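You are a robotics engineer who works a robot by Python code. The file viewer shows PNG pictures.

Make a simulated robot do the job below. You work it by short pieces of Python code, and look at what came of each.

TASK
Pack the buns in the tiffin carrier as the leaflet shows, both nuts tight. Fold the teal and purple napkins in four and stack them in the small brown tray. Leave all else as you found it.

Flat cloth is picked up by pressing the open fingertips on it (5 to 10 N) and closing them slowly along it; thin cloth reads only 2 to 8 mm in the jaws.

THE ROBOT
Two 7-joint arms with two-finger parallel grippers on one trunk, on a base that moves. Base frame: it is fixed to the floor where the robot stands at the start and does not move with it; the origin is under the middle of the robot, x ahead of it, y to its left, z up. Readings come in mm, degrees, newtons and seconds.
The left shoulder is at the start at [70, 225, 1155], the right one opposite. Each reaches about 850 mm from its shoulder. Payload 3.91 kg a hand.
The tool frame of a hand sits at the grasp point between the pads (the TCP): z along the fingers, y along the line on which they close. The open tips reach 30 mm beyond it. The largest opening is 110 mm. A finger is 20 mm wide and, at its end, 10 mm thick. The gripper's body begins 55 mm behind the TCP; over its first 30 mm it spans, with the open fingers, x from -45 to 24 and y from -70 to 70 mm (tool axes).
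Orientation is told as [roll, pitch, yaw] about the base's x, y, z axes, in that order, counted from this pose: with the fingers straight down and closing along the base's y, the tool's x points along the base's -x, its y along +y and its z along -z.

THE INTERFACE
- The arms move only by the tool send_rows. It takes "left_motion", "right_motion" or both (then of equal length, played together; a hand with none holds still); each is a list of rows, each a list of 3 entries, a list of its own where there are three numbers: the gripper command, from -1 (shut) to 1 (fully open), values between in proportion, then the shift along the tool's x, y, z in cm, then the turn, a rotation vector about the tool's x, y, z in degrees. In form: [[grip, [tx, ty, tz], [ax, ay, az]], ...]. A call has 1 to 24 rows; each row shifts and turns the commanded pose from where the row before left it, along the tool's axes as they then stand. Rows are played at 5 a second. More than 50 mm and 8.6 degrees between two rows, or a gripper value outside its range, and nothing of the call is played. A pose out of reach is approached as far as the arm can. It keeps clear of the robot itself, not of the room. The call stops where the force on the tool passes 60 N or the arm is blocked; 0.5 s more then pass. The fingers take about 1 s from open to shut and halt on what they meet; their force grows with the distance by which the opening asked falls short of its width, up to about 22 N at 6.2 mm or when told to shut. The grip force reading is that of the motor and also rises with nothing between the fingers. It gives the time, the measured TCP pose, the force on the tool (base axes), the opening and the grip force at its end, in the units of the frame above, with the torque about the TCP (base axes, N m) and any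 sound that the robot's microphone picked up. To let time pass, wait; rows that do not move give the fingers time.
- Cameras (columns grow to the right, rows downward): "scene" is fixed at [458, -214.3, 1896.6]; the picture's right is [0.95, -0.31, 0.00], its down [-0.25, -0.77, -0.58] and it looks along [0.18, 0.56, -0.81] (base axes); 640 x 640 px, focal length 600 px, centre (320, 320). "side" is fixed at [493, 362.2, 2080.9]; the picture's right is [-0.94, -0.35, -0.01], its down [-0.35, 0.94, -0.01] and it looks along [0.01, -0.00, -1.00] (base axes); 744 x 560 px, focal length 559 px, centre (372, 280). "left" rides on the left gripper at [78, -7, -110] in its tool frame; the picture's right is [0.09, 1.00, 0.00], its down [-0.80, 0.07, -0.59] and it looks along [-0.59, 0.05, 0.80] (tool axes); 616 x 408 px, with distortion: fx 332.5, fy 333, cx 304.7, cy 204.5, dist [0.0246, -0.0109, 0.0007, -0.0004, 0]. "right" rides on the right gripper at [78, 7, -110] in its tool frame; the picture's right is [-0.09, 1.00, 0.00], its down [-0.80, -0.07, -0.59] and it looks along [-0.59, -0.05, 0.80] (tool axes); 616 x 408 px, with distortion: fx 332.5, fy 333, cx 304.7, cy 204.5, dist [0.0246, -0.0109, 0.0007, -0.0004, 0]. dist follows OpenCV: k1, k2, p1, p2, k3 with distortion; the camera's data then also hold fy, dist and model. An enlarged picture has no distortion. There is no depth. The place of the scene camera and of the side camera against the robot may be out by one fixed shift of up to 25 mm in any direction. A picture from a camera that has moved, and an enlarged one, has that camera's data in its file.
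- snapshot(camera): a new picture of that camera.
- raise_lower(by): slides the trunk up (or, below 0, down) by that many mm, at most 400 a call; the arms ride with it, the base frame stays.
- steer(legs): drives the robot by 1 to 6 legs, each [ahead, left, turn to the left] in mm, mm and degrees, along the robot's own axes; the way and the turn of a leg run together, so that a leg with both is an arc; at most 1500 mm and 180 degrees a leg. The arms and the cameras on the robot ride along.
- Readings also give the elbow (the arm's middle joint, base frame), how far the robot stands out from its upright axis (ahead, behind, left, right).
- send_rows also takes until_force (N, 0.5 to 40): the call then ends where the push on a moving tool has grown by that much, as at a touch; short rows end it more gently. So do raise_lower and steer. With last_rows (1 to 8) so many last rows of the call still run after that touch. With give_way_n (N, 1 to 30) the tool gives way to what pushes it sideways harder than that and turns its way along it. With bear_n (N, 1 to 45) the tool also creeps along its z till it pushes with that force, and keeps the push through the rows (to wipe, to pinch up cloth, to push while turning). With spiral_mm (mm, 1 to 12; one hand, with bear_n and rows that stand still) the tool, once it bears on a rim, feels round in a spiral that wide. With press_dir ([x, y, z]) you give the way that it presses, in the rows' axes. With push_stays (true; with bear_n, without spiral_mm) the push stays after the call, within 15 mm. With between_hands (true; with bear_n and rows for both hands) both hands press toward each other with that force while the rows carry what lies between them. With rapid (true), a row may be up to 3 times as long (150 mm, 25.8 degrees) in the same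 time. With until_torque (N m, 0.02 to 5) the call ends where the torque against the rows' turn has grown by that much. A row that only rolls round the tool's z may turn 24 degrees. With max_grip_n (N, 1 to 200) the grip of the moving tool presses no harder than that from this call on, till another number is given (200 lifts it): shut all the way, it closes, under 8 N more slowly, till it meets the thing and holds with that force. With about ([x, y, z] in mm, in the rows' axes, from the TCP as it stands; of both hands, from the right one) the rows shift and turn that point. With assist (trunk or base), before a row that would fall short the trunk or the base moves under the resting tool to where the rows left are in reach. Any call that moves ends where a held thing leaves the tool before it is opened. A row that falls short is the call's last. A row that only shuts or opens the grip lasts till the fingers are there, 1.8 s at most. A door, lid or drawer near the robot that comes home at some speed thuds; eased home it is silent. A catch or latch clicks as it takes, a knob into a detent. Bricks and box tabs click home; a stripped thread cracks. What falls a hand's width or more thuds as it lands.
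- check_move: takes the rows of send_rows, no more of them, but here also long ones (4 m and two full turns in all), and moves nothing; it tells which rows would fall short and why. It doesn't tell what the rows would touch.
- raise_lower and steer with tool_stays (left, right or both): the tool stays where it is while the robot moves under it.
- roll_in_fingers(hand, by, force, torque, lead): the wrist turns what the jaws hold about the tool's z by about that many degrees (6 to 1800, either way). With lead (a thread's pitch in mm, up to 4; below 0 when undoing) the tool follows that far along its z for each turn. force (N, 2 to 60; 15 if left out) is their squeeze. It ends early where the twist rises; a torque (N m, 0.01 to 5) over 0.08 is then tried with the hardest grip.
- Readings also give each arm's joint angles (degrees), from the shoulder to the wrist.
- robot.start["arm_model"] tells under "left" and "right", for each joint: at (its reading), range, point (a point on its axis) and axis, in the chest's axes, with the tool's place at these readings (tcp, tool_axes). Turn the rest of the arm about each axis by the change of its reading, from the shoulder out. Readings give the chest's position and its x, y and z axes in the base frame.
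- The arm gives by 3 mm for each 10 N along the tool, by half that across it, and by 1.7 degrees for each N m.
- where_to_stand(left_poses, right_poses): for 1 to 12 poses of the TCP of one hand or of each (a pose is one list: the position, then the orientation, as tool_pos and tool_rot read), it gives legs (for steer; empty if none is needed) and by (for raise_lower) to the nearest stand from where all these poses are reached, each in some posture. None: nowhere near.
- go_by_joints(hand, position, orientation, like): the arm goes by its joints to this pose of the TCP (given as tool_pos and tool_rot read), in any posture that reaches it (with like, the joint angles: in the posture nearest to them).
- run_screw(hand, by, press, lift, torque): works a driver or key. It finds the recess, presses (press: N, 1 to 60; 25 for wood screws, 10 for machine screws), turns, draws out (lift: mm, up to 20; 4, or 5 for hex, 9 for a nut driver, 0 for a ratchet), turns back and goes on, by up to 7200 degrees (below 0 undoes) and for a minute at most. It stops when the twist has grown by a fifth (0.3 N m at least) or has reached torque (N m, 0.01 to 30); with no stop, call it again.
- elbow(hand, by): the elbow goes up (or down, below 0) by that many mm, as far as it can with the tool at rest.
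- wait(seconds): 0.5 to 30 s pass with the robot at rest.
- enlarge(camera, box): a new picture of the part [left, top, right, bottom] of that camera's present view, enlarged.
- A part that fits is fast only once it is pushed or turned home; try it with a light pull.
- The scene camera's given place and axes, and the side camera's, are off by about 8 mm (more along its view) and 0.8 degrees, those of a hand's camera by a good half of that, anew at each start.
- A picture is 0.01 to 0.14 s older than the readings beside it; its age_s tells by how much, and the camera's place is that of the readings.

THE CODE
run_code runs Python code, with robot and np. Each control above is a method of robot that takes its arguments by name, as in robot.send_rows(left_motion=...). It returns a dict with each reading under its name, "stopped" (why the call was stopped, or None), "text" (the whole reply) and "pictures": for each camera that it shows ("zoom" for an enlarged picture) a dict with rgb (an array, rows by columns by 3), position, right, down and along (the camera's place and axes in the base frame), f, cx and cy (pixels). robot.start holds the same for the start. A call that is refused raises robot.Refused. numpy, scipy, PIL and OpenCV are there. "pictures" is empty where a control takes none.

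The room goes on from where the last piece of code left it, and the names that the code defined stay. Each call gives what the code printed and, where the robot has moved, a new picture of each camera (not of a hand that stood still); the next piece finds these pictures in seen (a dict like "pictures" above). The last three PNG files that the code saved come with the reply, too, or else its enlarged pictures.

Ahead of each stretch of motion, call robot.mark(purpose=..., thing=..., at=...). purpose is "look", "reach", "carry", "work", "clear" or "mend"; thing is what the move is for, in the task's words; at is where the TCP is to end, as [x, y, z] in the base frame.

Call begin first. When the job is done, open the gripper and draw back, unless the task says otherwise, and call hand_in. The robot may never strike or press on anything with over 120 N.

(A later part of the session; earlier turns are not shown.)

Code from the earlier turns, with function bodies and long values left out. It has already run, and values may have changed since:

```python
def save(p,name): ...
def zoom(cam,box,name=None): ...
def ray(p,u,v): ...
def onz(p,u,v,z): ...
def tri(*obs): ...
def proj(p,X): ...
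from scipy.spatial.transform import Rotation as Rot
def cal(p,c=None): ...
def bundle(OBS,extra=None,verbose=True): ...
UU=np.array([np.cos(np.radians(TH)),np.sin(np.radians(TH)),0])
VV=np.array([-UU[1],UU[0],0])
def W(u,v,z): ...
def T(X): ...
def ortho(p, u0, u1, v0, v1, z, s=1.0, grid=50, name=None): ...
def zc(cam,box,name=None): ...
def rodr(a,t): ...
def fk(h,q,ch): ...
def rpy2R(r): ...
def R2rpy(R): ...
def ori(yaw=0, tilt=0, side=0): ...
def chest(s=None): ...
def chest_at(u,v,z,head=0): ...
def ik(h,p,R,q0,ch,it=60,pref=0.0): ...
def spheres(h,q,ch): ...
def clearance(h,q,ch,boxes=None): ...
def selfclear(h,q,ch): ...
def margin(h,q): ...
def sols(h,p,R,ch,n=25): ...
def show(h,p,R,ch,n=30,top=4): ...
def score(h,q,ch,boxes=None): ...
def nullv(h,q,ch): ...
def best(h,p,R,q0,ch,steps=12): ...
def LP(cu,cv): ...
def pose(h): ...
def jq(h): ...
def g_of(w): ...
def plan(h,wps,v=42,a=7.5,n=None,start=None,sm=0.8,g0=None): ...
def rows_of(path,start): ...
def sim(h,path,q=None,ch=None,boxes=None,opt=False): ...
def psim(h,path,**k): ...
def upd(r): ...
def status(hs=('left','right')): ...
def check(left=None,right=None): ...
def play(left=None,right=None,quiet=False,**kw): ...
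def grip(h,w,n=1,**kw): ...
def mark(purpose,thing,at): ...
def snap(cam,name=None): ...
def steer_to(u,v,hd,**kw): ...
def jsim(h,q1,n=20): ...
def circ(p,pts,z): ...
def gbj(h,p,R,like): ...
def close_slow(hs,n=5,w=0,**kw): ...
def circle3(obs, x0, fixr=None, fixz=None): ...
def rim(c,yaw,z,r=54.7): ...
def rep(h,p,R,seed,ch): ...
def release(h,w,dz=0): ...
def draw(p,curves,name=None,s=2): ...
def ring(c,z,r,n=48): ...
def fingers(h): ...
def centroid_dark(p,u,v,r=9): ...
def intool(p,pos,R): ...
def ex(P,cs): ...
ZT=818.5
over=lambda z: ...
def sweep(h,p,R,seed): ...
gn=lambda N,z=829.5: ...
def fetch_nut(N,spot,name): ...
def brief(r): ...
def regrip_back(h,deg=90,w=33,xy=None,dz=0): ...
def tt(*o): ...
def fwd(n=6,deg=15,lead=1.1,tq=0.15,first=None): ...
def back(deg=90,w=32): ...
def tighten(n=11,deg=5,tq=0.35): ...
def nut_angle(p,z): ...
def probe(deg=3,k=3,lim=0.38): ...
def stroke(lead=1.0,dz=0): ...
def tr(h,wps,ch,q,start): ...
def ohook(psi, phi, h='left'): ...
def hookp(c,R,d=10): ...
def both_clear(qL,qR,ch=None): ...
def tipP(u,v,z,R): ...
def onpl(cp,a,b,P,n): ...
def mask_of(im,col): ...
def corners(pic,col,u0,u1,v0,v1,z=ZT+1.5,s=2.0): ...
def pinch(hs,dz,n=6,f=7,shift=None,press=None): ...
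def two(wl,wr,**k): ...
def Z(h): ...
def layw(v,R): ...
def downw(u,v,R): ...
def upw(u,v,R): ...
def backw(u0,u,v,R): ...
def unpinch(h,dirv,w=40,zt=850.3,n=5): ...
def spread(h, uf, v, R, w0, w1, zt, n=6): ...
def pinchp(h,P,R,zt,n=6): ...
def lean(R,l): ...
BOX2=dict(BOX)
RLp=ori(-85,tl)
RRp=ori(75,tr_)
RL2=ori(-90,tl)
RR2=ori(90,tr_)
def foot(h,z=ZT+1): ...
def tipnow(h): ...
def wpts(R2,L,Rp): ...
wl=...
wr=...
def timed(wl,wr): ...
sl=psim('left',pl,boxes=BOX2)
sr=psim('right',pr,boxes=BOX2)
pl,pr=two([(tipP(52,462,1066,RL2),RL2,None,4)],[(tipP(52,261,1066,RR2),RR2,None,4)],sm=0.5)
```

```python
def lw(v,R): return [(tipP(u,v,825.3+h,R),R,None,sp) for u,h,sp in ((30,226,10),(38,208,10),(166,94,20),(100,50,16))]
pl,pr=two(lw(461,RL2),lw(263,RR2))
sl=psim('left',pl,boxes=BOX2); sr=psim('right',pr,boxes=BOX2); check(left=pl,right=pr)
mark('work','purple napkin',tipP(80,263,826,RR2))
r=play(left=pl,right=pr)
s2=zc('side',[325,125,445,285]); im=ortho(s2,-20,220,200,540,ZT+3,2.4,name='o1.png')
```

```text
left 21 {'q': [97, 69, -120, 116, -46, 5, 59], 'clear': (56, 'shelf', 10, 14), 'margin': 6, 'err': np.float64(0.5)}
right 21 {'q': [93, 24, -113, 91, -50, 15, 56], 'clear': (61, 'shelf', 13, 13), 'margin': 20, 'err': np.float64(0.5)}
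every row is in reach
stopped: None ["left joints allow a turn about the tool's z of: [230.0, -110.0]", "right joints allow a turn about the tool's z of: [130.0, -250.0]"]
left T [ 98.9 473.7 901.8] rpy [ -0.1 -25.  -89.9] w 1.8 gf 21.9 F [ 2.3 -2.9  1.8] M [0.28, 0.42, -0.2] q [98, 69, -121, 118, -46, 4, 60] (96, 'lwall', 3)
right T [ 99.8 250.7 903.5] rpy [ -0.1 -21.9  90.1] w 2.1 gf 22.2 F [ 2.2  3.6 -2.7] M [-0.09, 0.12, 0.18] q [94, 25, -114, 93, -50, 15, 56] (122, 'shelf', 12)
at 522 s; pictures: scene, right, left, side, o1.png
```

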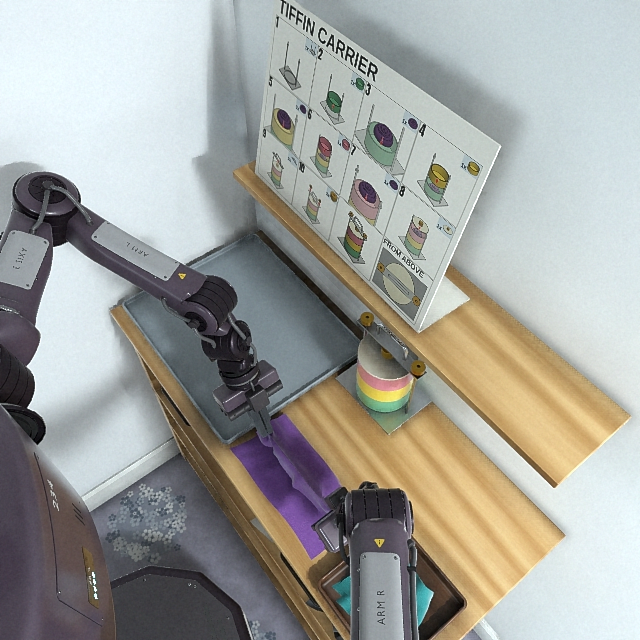

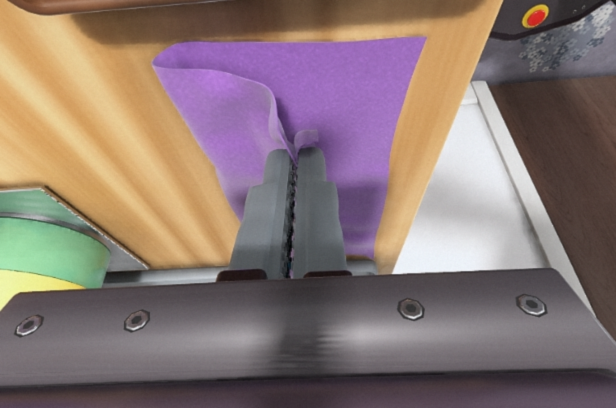

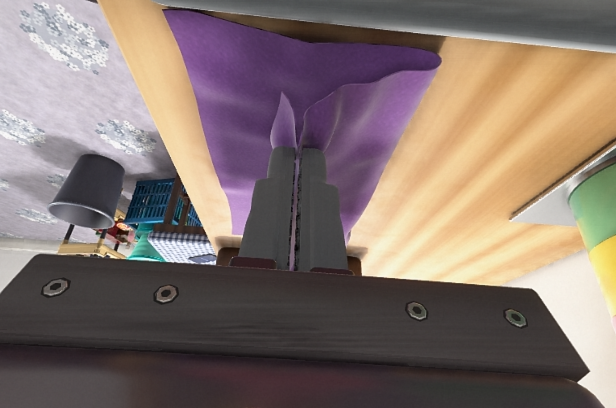

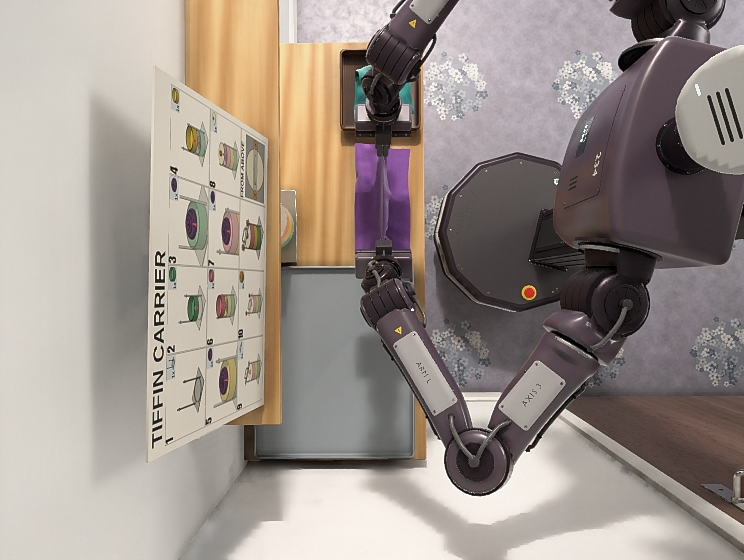

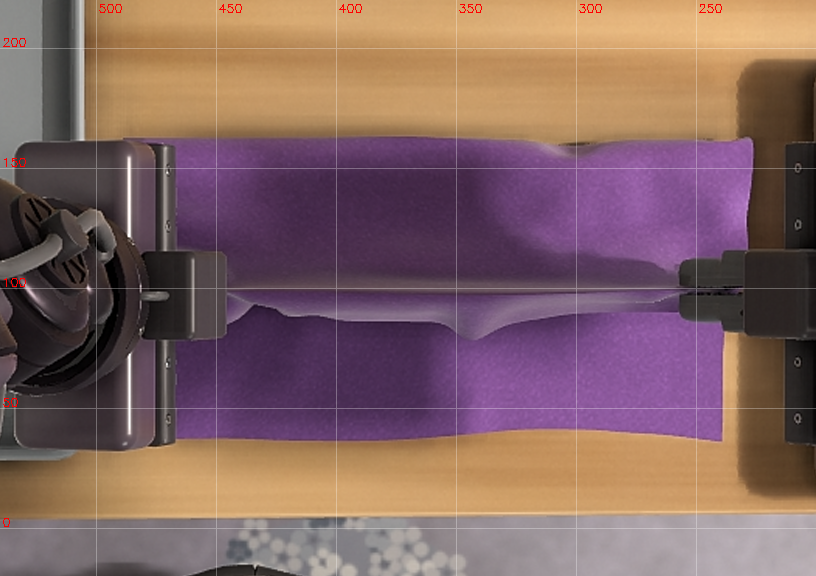

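```python
pL=snap('left'); pR=snap('right')
print('low L',T(onz(cal(pL),163,9,ZT+2)),'low R',T(onz(cal(pR),426,37,ZT+2)))
print('roll L',T(onz(cal(pL),442,60,825)),'roll R',T(onz(cal(pR),152,63,825)))
a=zc('left',[230,70,370,170],'z1.png'); b=zc('right',[240,95,360,180],'z2.png'); s1=zc('scene',[225,400,365,560],'z3.png')
```

```text
low L [ 33.1 494.2 820.5] low R [ 36.2 239.7 820.5]
roll L [162.1 487.4 825. ] roll R [166.5 239.1 825. ]
at 522 s; pictures: z1.png, z2.png, z3.png
```

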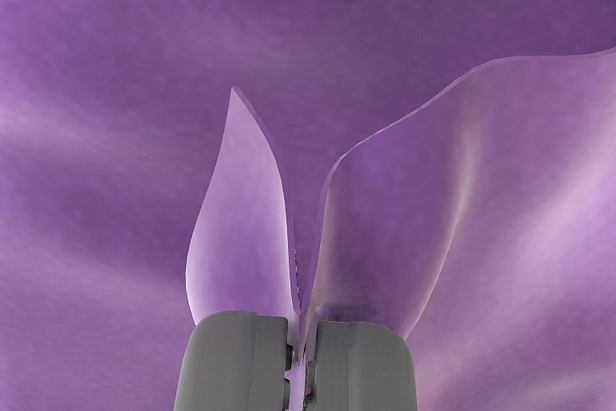

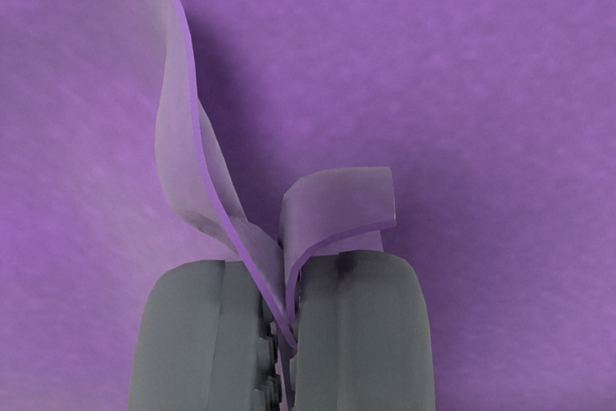

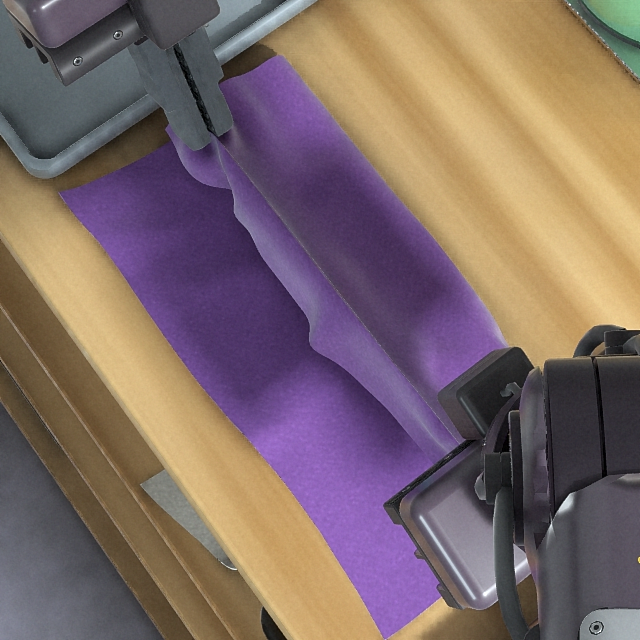

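```python
def dw(u,v,R,z0): return [(tipP(u+8,v-2,z0+39,R),R,None,10),(tipP(u-1,v,z0+27,R),R,None,8),(tipP(u,v,z0+4,R),R,None,7)]
pl,pr=two(dw(76,468.5,RL2,826),dw(82,270.5,RR2,825.6),sm=0.5)
r=play(left=pl,right=pr)
a=zc('left',[200,80,400,200],'z1.png'); b=zc('right',[200,80,400,200],'z2.png'); s1=zc('scene',[225,400,365,560],'z3.png')
```

```text
stopped: None ["left joints allow a turn about the tool's z of: [230.0, -120.0]", "right joints allow a turn about the tool's z of: [130.0, -240.0]"]
left T [ 76.  481.4 858.4] rpy [ -0.1 -25.  -89.9] w 1.8 gf 21.6 F [ 1.9 -2.4  1.9] M [0.08, 0.32, -0.25] q [92, 70, -124, 118, -40, 0, 56] (86, 'table', 17)
right T [ 82.4 258.8 857.9] rpy [  0.  -22.   90.1] w 2.1 gf 22.1 F [ 1.9  3.  -2. ] M [0.01, 0.2, 0.31] q [88, 24, -115, 92, -46, 10, 55] (86, 'table', 16)
at 524 s; pictures: scene, right, left, side, z1.png, z2.png, z3.png
```

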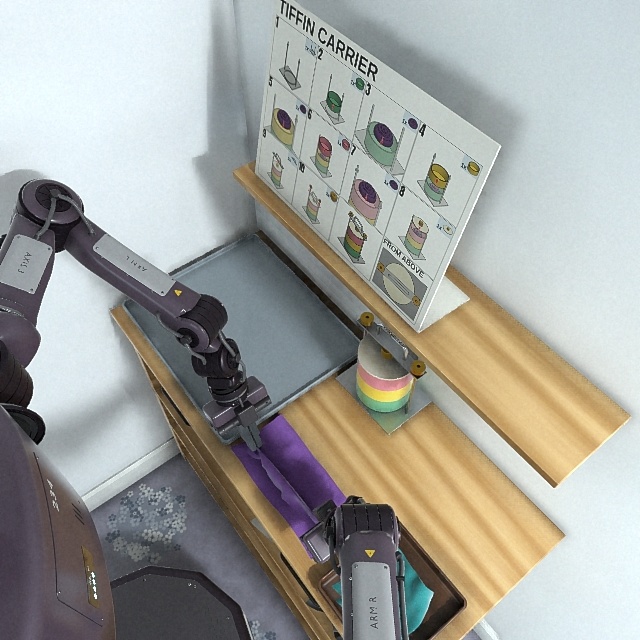

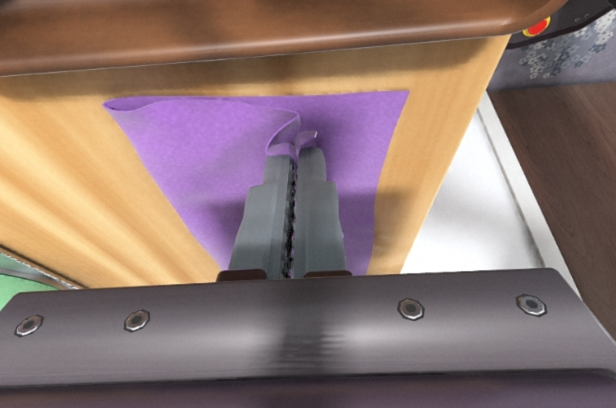

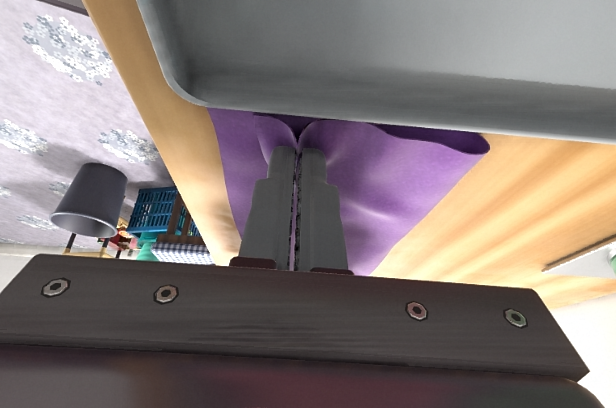

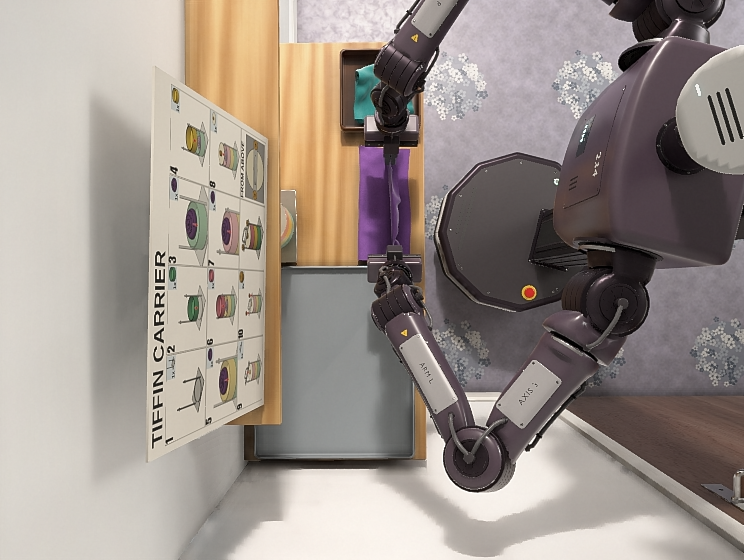

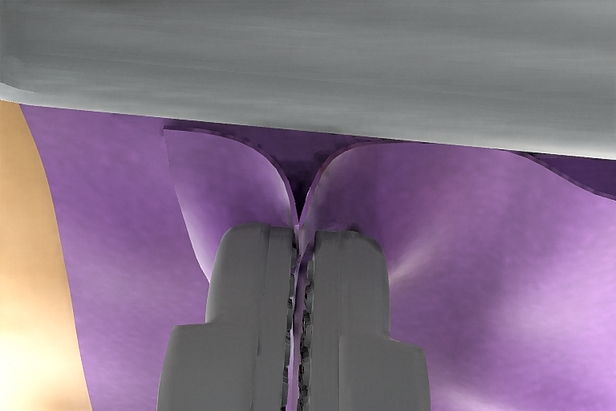

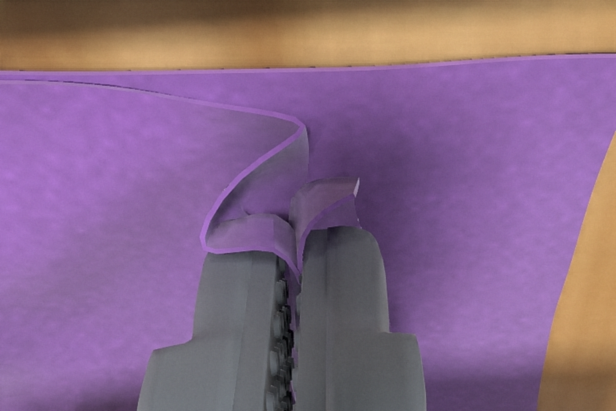

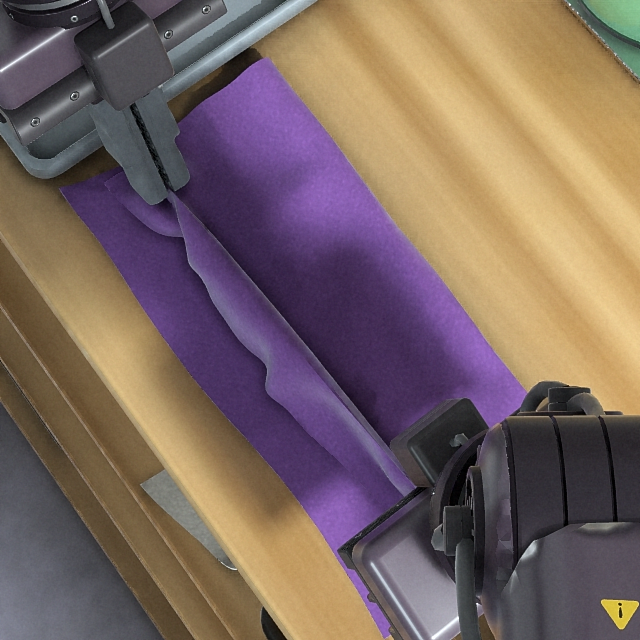

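```python
pl=unpinch('left',-UU,w=34,zt=826.0-2+30*np.cos(np.radians(25))); pr=unpinch('right',-UU,w=37,zt=825.6-2+30*np.cos(np.radians(22)))
r=play(left=pl,right=pr)
a=zc('left',[170,80,400,220],'z1.png'); b=zc('right',[200,80,430,220],'z2.png'); s2=zc('side',[325,125,445,285]); im=ortho(s2,-20,220,200,540,ZT+3,2.4,name='o1.png')
```

```text
stopped: None ["left joints allow a turn about the tool's z of: [230.0, -120.0]", "right joints allow a turn about the tool's z of: [130.0, -240.0]"]
left T [ 61.3 481.6 853.1] rpy [ -0.2 -25.1 -89.5] w 33.9 gf 0.1 F [ 3.5 -0.4  4.8] M [-0.02, 0.42, -0.12] q [90, 71, -124, 119, -38, -2, 56] (81, 'table', 16)
right T [ 64.5 257.9 853. ] rpy [ -0.4 -22.   90. ] w 36.5 gf 0.3 F [2.5 2.2 1.8] M [-0.23, -0.11, 0.15] q [88, 26, -116, 96, -45, 8, 56] (81, 'table', 16)
at 527 s; pictures: scene, right, left, side, z1.png, z2.png, o1.png
```

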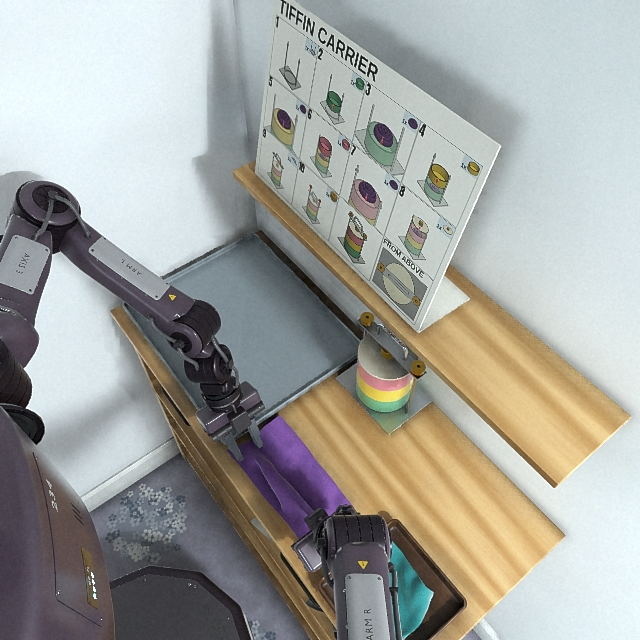

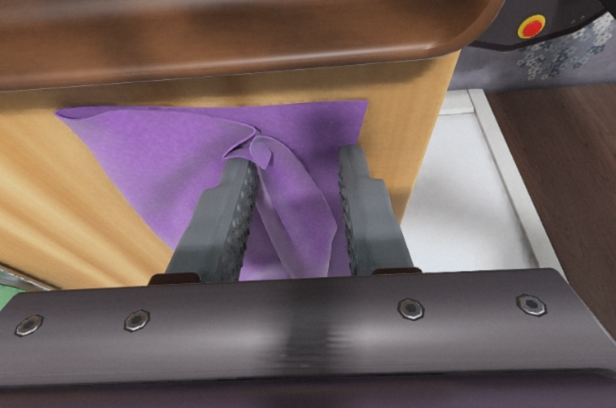

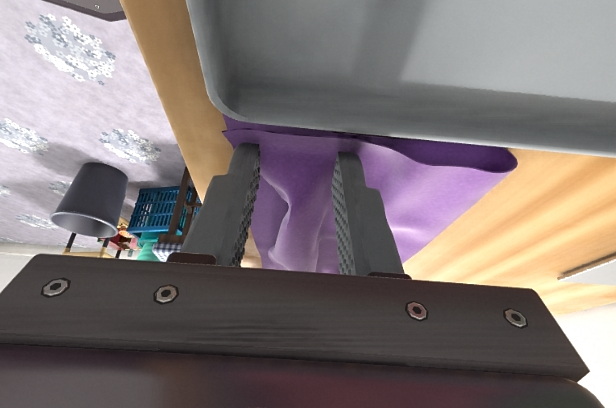

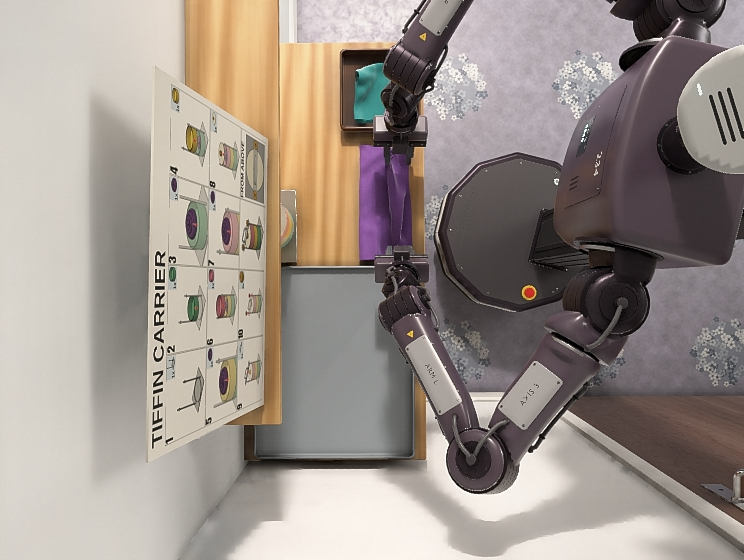

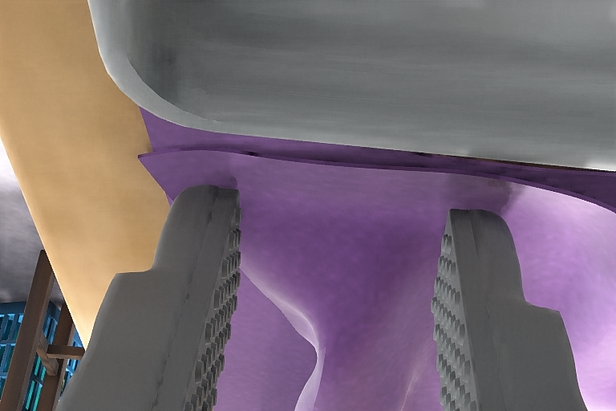

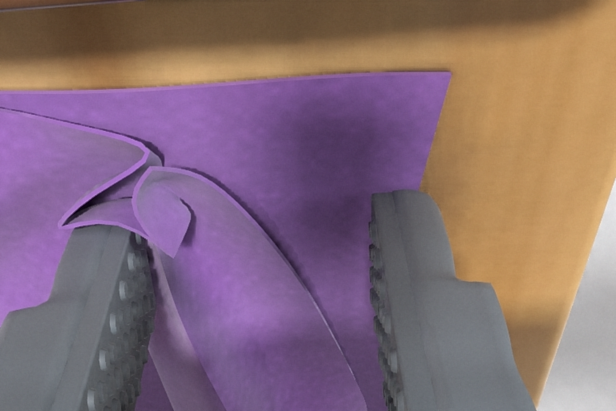

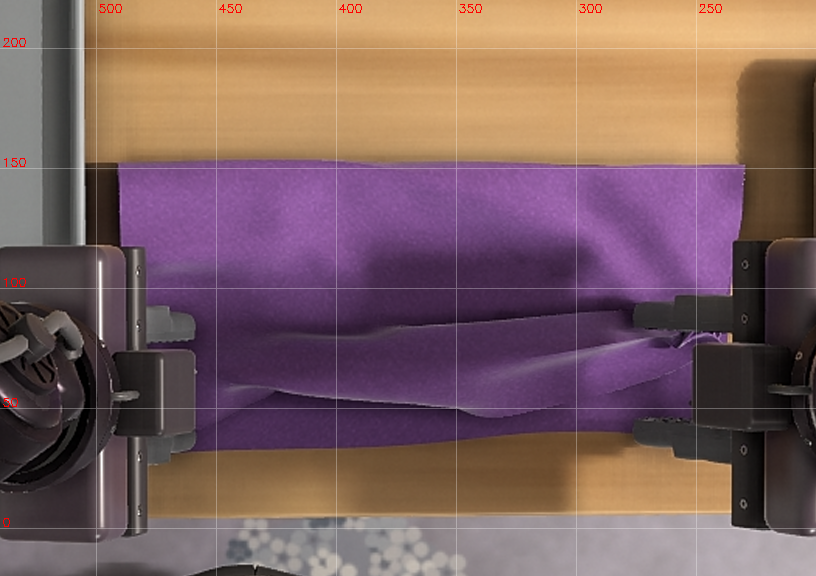

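```python
p,R=pose('right')
mark('mend','purple napkin corner',p+[0,0,20])
r=play(right=plan('right',[(p+[0,0,24]+UU*8,R,g_of(50),8)],sm=0.4))
b=zc('right',[170,50,400,200],'z2.png'); s1=zc('scene',[270,470,350,560],'z1.png'); im=ortho(b,25,125,225,325,ZT+4,7,grid=10,name='o1.png')
```

```text
stopped: None ["right joints allow a turn about the tool's z of: [130.0, -250.0]"]
right T [ 73.1 258.3 874.8] rpy [  0.1 -22.2  89.8] w 50.4 gf 0.0 F [ 1.4  1.3 -3.4] M [-0.27, -0.08, 0.15] q [90, 26, -114, 96, -47, 10, 57] (103, 'table', 16)
at 529 s; pictures: scene, right, side, z2.png, z1.png, o1.png
```

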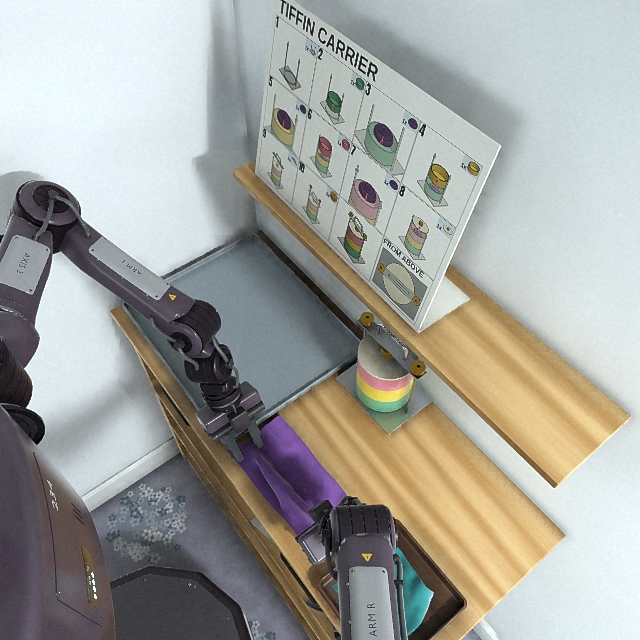

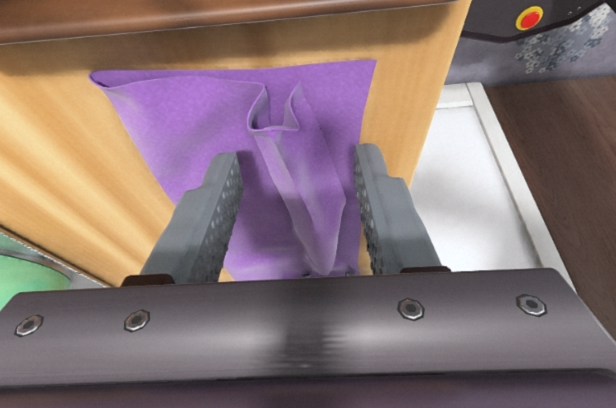

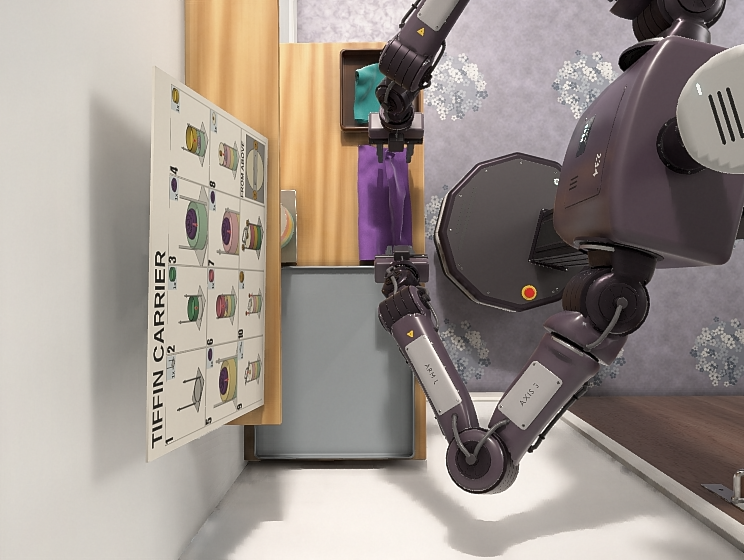

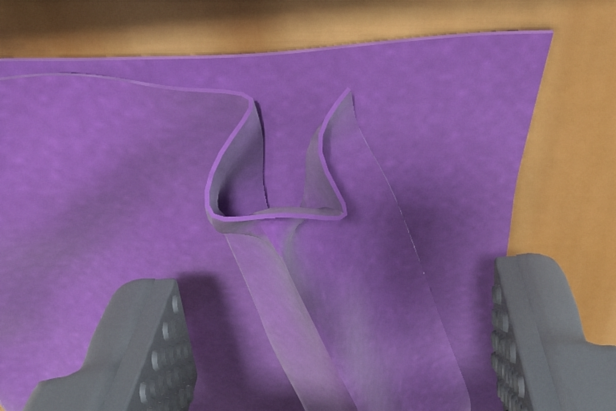

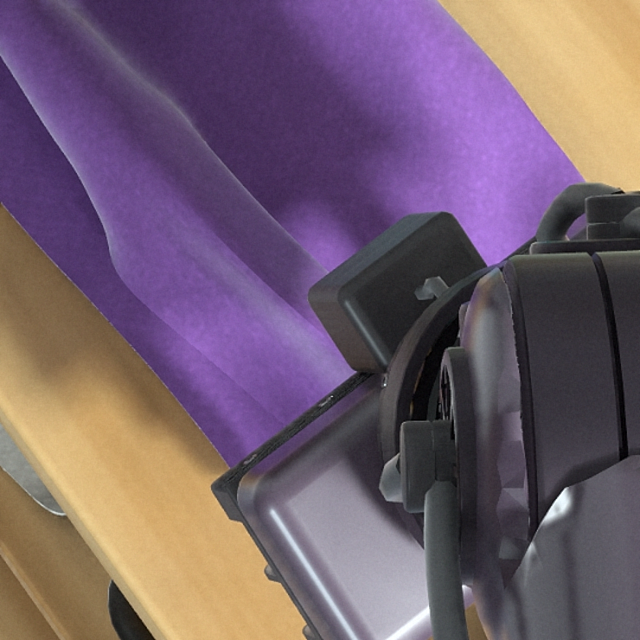

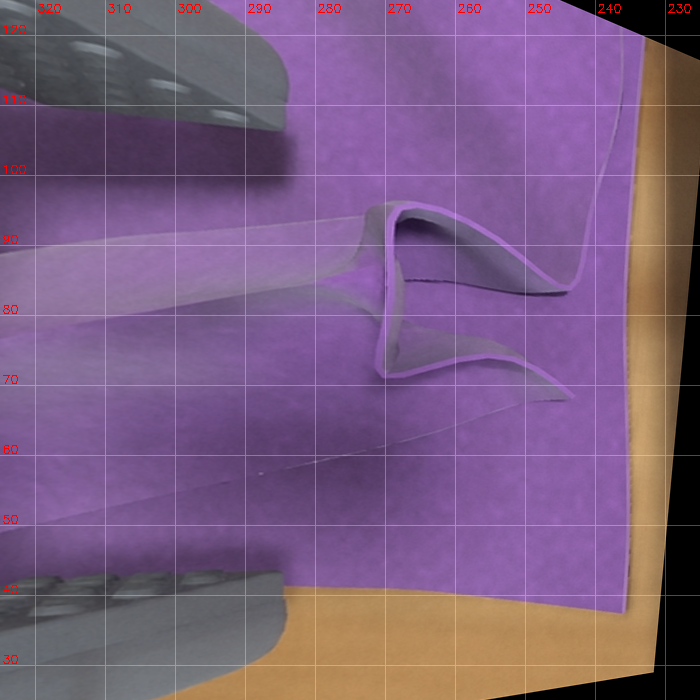

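```python
R=RR2
r=play(right=plan('right',[(tipP(85.5,281,843,R),R,g_of(29),8),(None,None,None,8,1),(tipP(85.5,281,832,R),R,None,6)],sm=0.4),quiet=True)
pa=[(tipP(85.5,281,z,R),R,g_of(29)) for z in (827,823.3,823.3)]+[(tipP(85.5-5*k,281,823.3,R),R,g_of(29+34*k)) for k in np.linspace(0,1,7)[1:]]
r=play(right=pa+[pa[-1]])
b=zc('right',[150,50,440,240],'z2.png'); s2=zc('side',[325,125,445,285]); im=ortho(s2,-20,220,200,540,ZT+3,2.4,name='o1.png')
```

```text
stopped: None ["right joints allow a turn about the tool's z of: [130.0, -250.0]"]
right T [ 81.8 269.9 852.8] rpy [  0.  -22.2  90. ] w 62.9 gf 0.0 F [4.9 2.  0.2] M [-0.28, 0.41, 0.45] q [87, 22, -115, 91, -46, 9, 56] (81, 'table', 16)
at 533 s; pictures: scene, right, side, z2.png, o1.png
```

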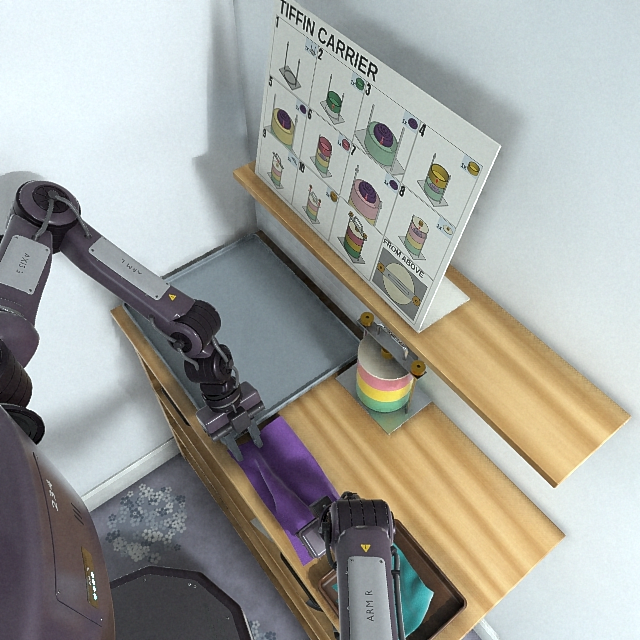

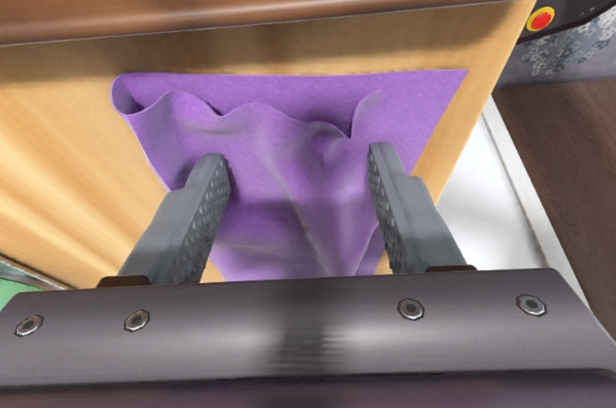

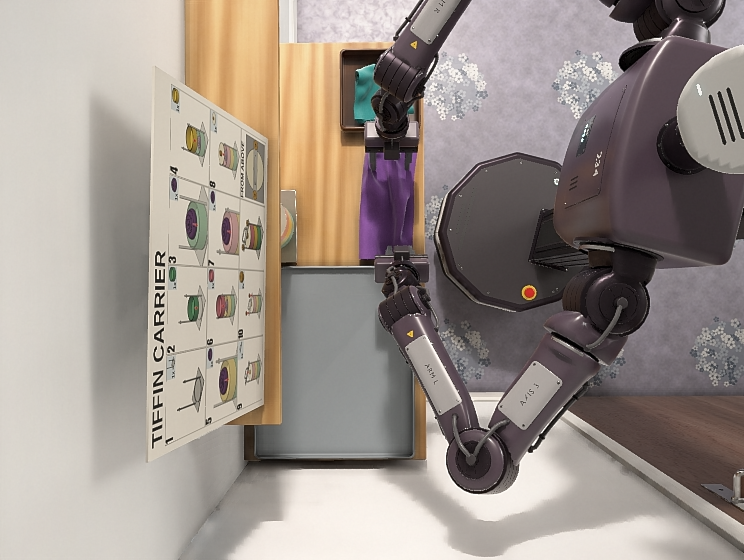

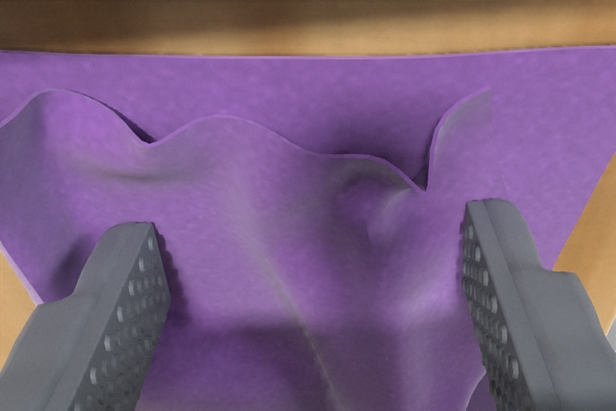

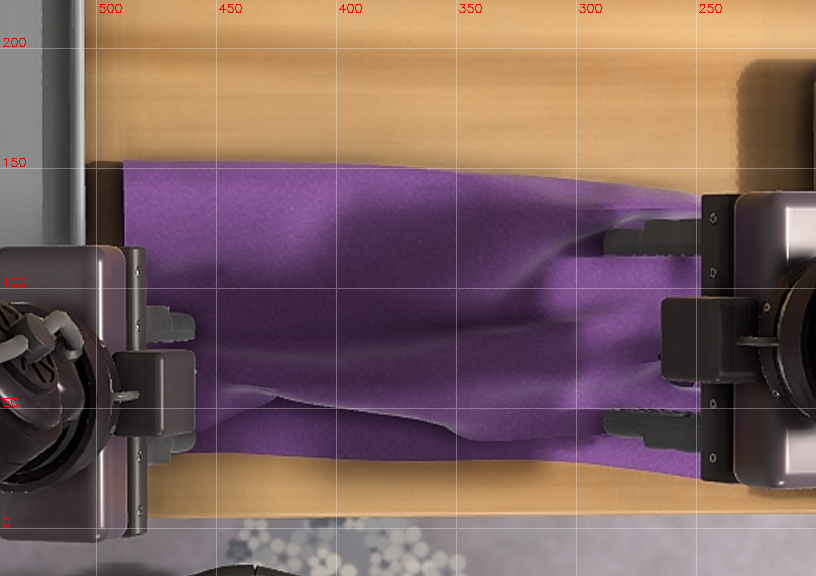

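```python
p,R=pose('right')
r=play(right=plan('right',[(p+UU*19,R,None,6),(None,None,None,6,0.6),(p+UU*12-VV*14+[0,0,26],R,g_of(40),10)],sm=0.35))
b=zc('right',[130,30,440,220],'z2.png'); s2=zc('side',[325,125,445,285]); im=ortho(s2,-20,220,200,540,ZT+3,2.4,name='o1.png'); im=ortho(b,15,175,220,330,ZT+4,6,grid=10,name='o2.png')
```

```text
stopped: None ["right joints allow a turn about the tool's z of: [130.0, -250.0]"]
right T [ 93.3 255.2 877.1] rpy [  0.  -21.8  90.1] w 40.2 gf 0.1 F [ 2.4  1.3 -2.6] M [-0.18, 0.2, 0.16] q [91, 24, -115, 92, -48, 13, 56] (106, 'table', 16)
at 535 s; pictures: scene, right, side, z2.png, o1.png, o2.png
```

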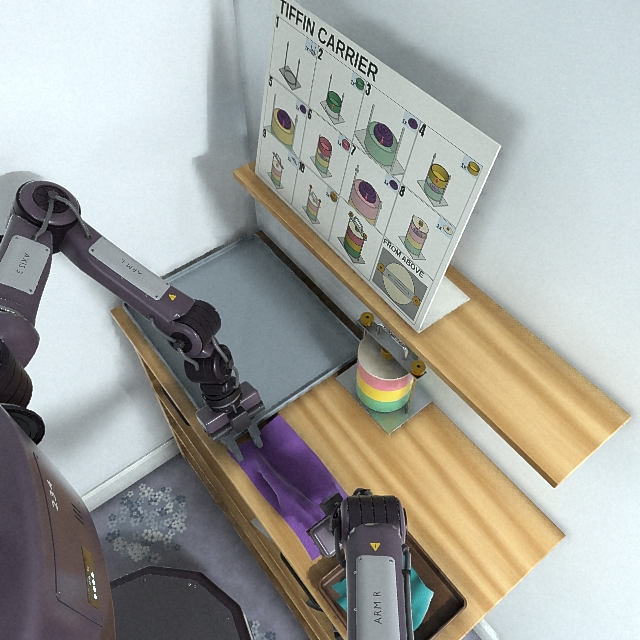

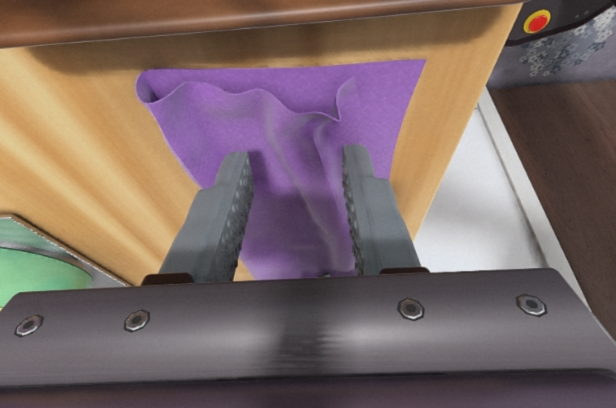

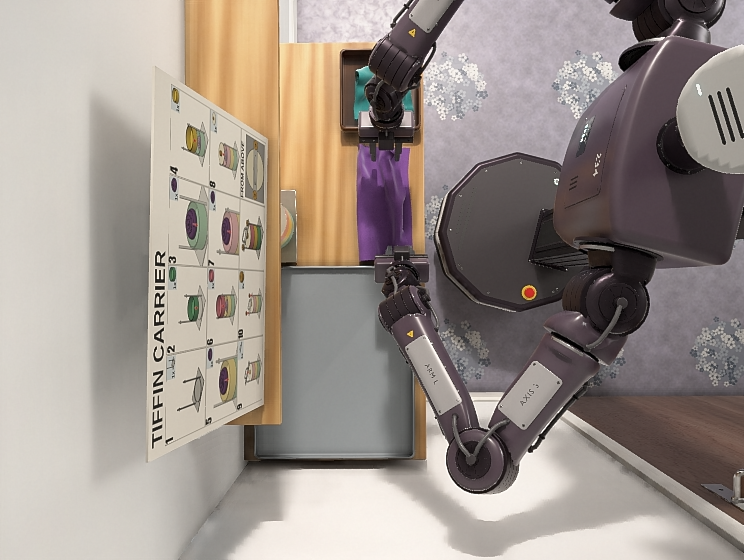

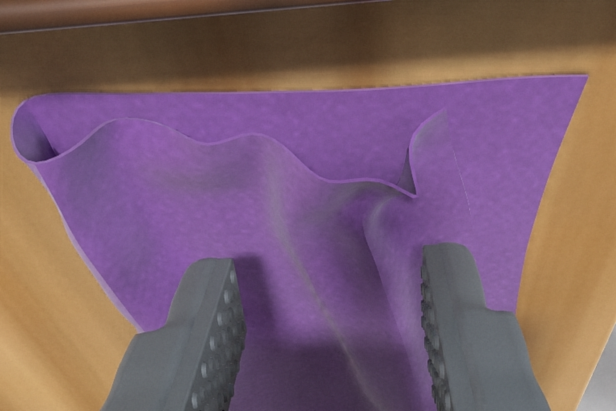

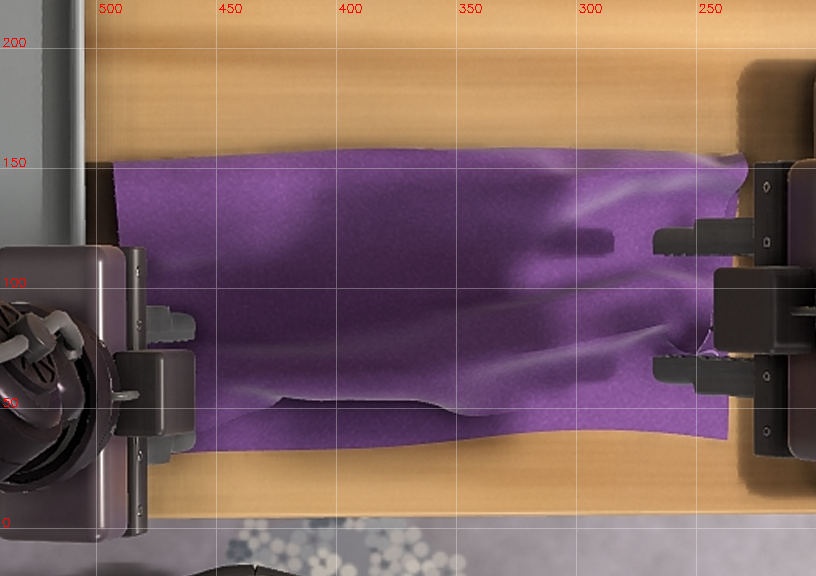

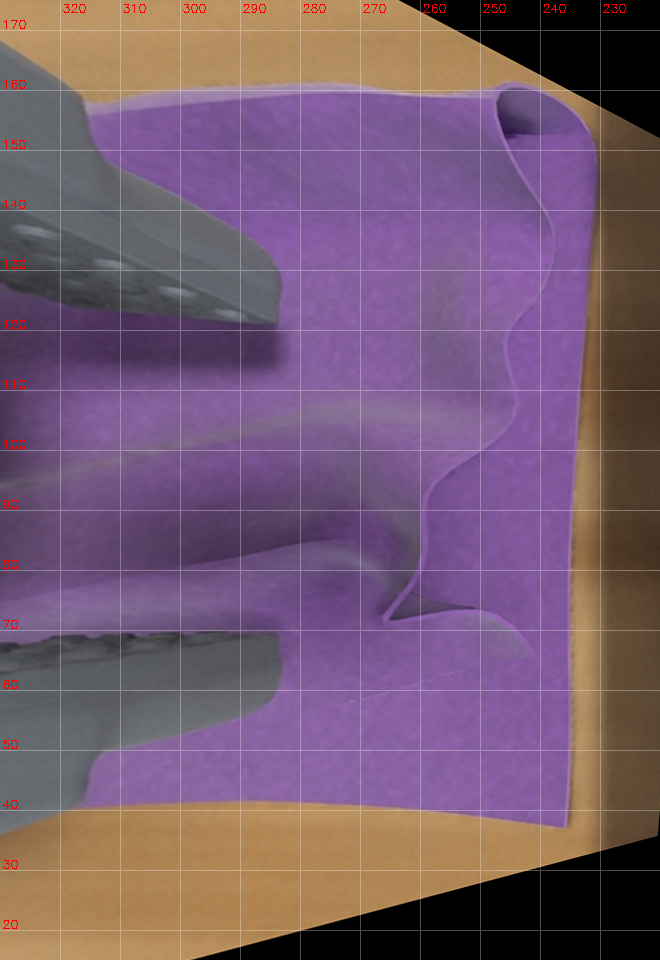

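```python
Ra=ori(-90,30); Rb=ori(90,28)
pL_,RLn=pose('left')
pl=plan('left',[(pL_+[0,0,26],RLn,None,12),(tipP(125,330,862,Ra),Ra,-1,32),(tipP(134,308,836,Ra),Ra,None,14)])
pr=plan('right',[(tipP(68,279,850,Rb),Rb,-1,8,4),(tipP(65.5,280,834,Rb),Rb,None,8)])
sl=psim('left',pl,boxes=BOX2); sr=psim('right',pr,boxes=BOX2); print(both_clear(sl['qs'][-1],sr['qs'][-1])); check(left=pl,right=pr)
r=play(left=pl,right=pr)
b=zc('right',[170,50,440,220],'z2.png')
```

```text
left 12 {'q': [86, 41, -115, 99, -34, 3, 70], 'clear': (78, 'table', 15, 11), 'margin': 23, 'err': np.float64(0.4)}
right 9 {'q': [86, 28, -115, 95, -42, 11, 54], 'clear': (81, 'table', 15, 8), 'margin': 32, 'err': np.float64(0.2)}
37
every row is in reach
stopped: None ["left joints allow a turn about the tool's z of: [260.0, -110.0]", "right joints allow a turn about the tool's z of: [130.0, -240.0]"]
left T [132.1 322.  859. ] rpy [  0.1 -29.7 -90.3] w 0.0 gf 17.7 F [ 2.  -0.   0.6] M [0.16, 0.47, -0.1] q [85, 41, -114, 100, -36, 2, 70] (78, 'table', 15)
right T [ 65.3 266.2 860.8] rpy [  0. -28.  90.] w 0.0 gf 16.7 F [ 2.2  1.5 -3.3] M [-0.11, 0.07, 0.37] q [86, 28, -114, 97, -42, 10, 54] (82, 'table', 15)
at 538 s; pictures: scene, right, left, side, z2.png
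```

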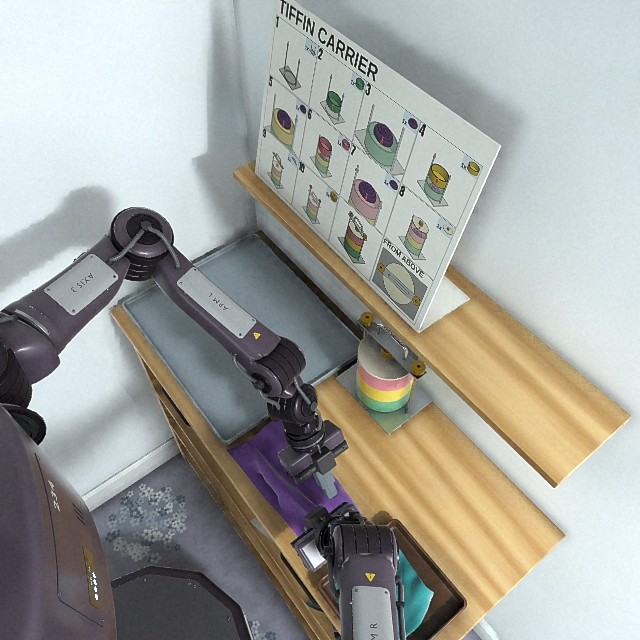

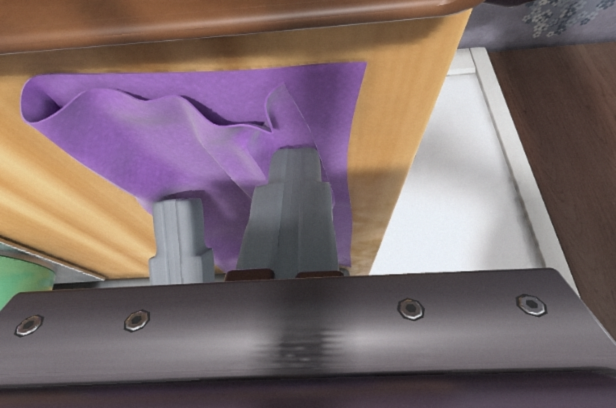

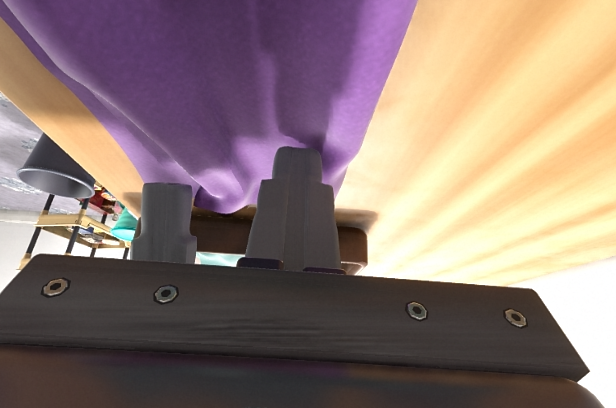

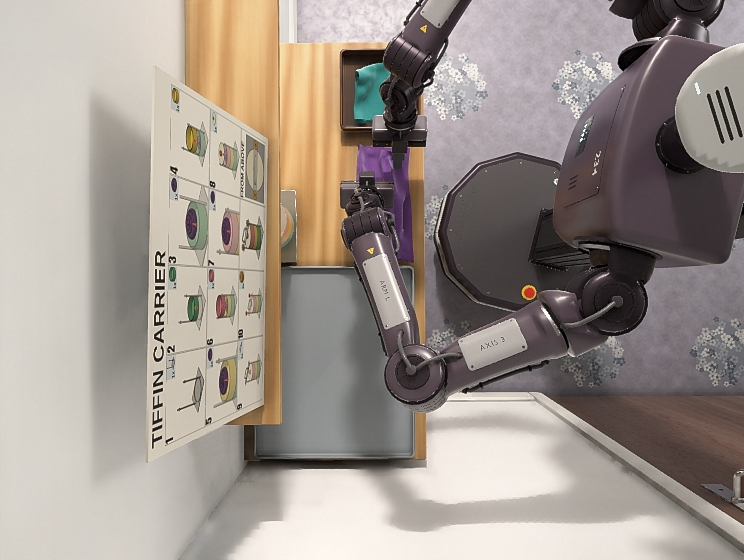

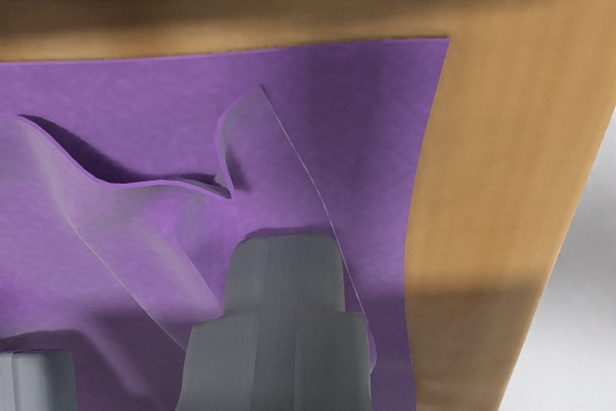

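```python
pl=plan('left',[(tipP(132,307,830,Ra),Ra,g_of(12),4,1.5),(tipP(132,307,823.3,Ra),Ra,None,4)],sm=0.4)
pr=plan('right',[(None,None,None,4,1.5),(tipP(65.5,280,825.4,Rb),Rb,None,4),(None,None,None,4,1.2),(tipP(39.5,277,825.4,Rb),Rb,None,5)],sm=0.4)
r=play(left=pl,right=pr)
b=zc('right',[60,50,440,240],'z2.png')
```

```text
stopped: None ["left joints allow a turn about the tool's z of: [260.0, -120.0]", "right joints allow a turn about the tool's z of: [130.0, -240.0]"]
left T [131.7 321.5 852.3] rpy [ -0.1 -30.1 -89.8] w 12.2 gf 0.0 F [0.4 0.9 9. ] M [0.16, 0.38, -0.19] q [84, 41, -114, 99, -34, 2, 69] (71, 'table', 15)
right T [ 39.  262.8 852.6] rpy [ -0.2 -28.   90. ] w 0.0 gf 16.5 F [ 3.6  1.9 -2. ] M [0.01, 0.07, 0.32] q [86, 31, -116, 101, -40, 7, 54] (75, 'table', 15)
at 541 s; pictures: scene, right, left, side, z2.png
```

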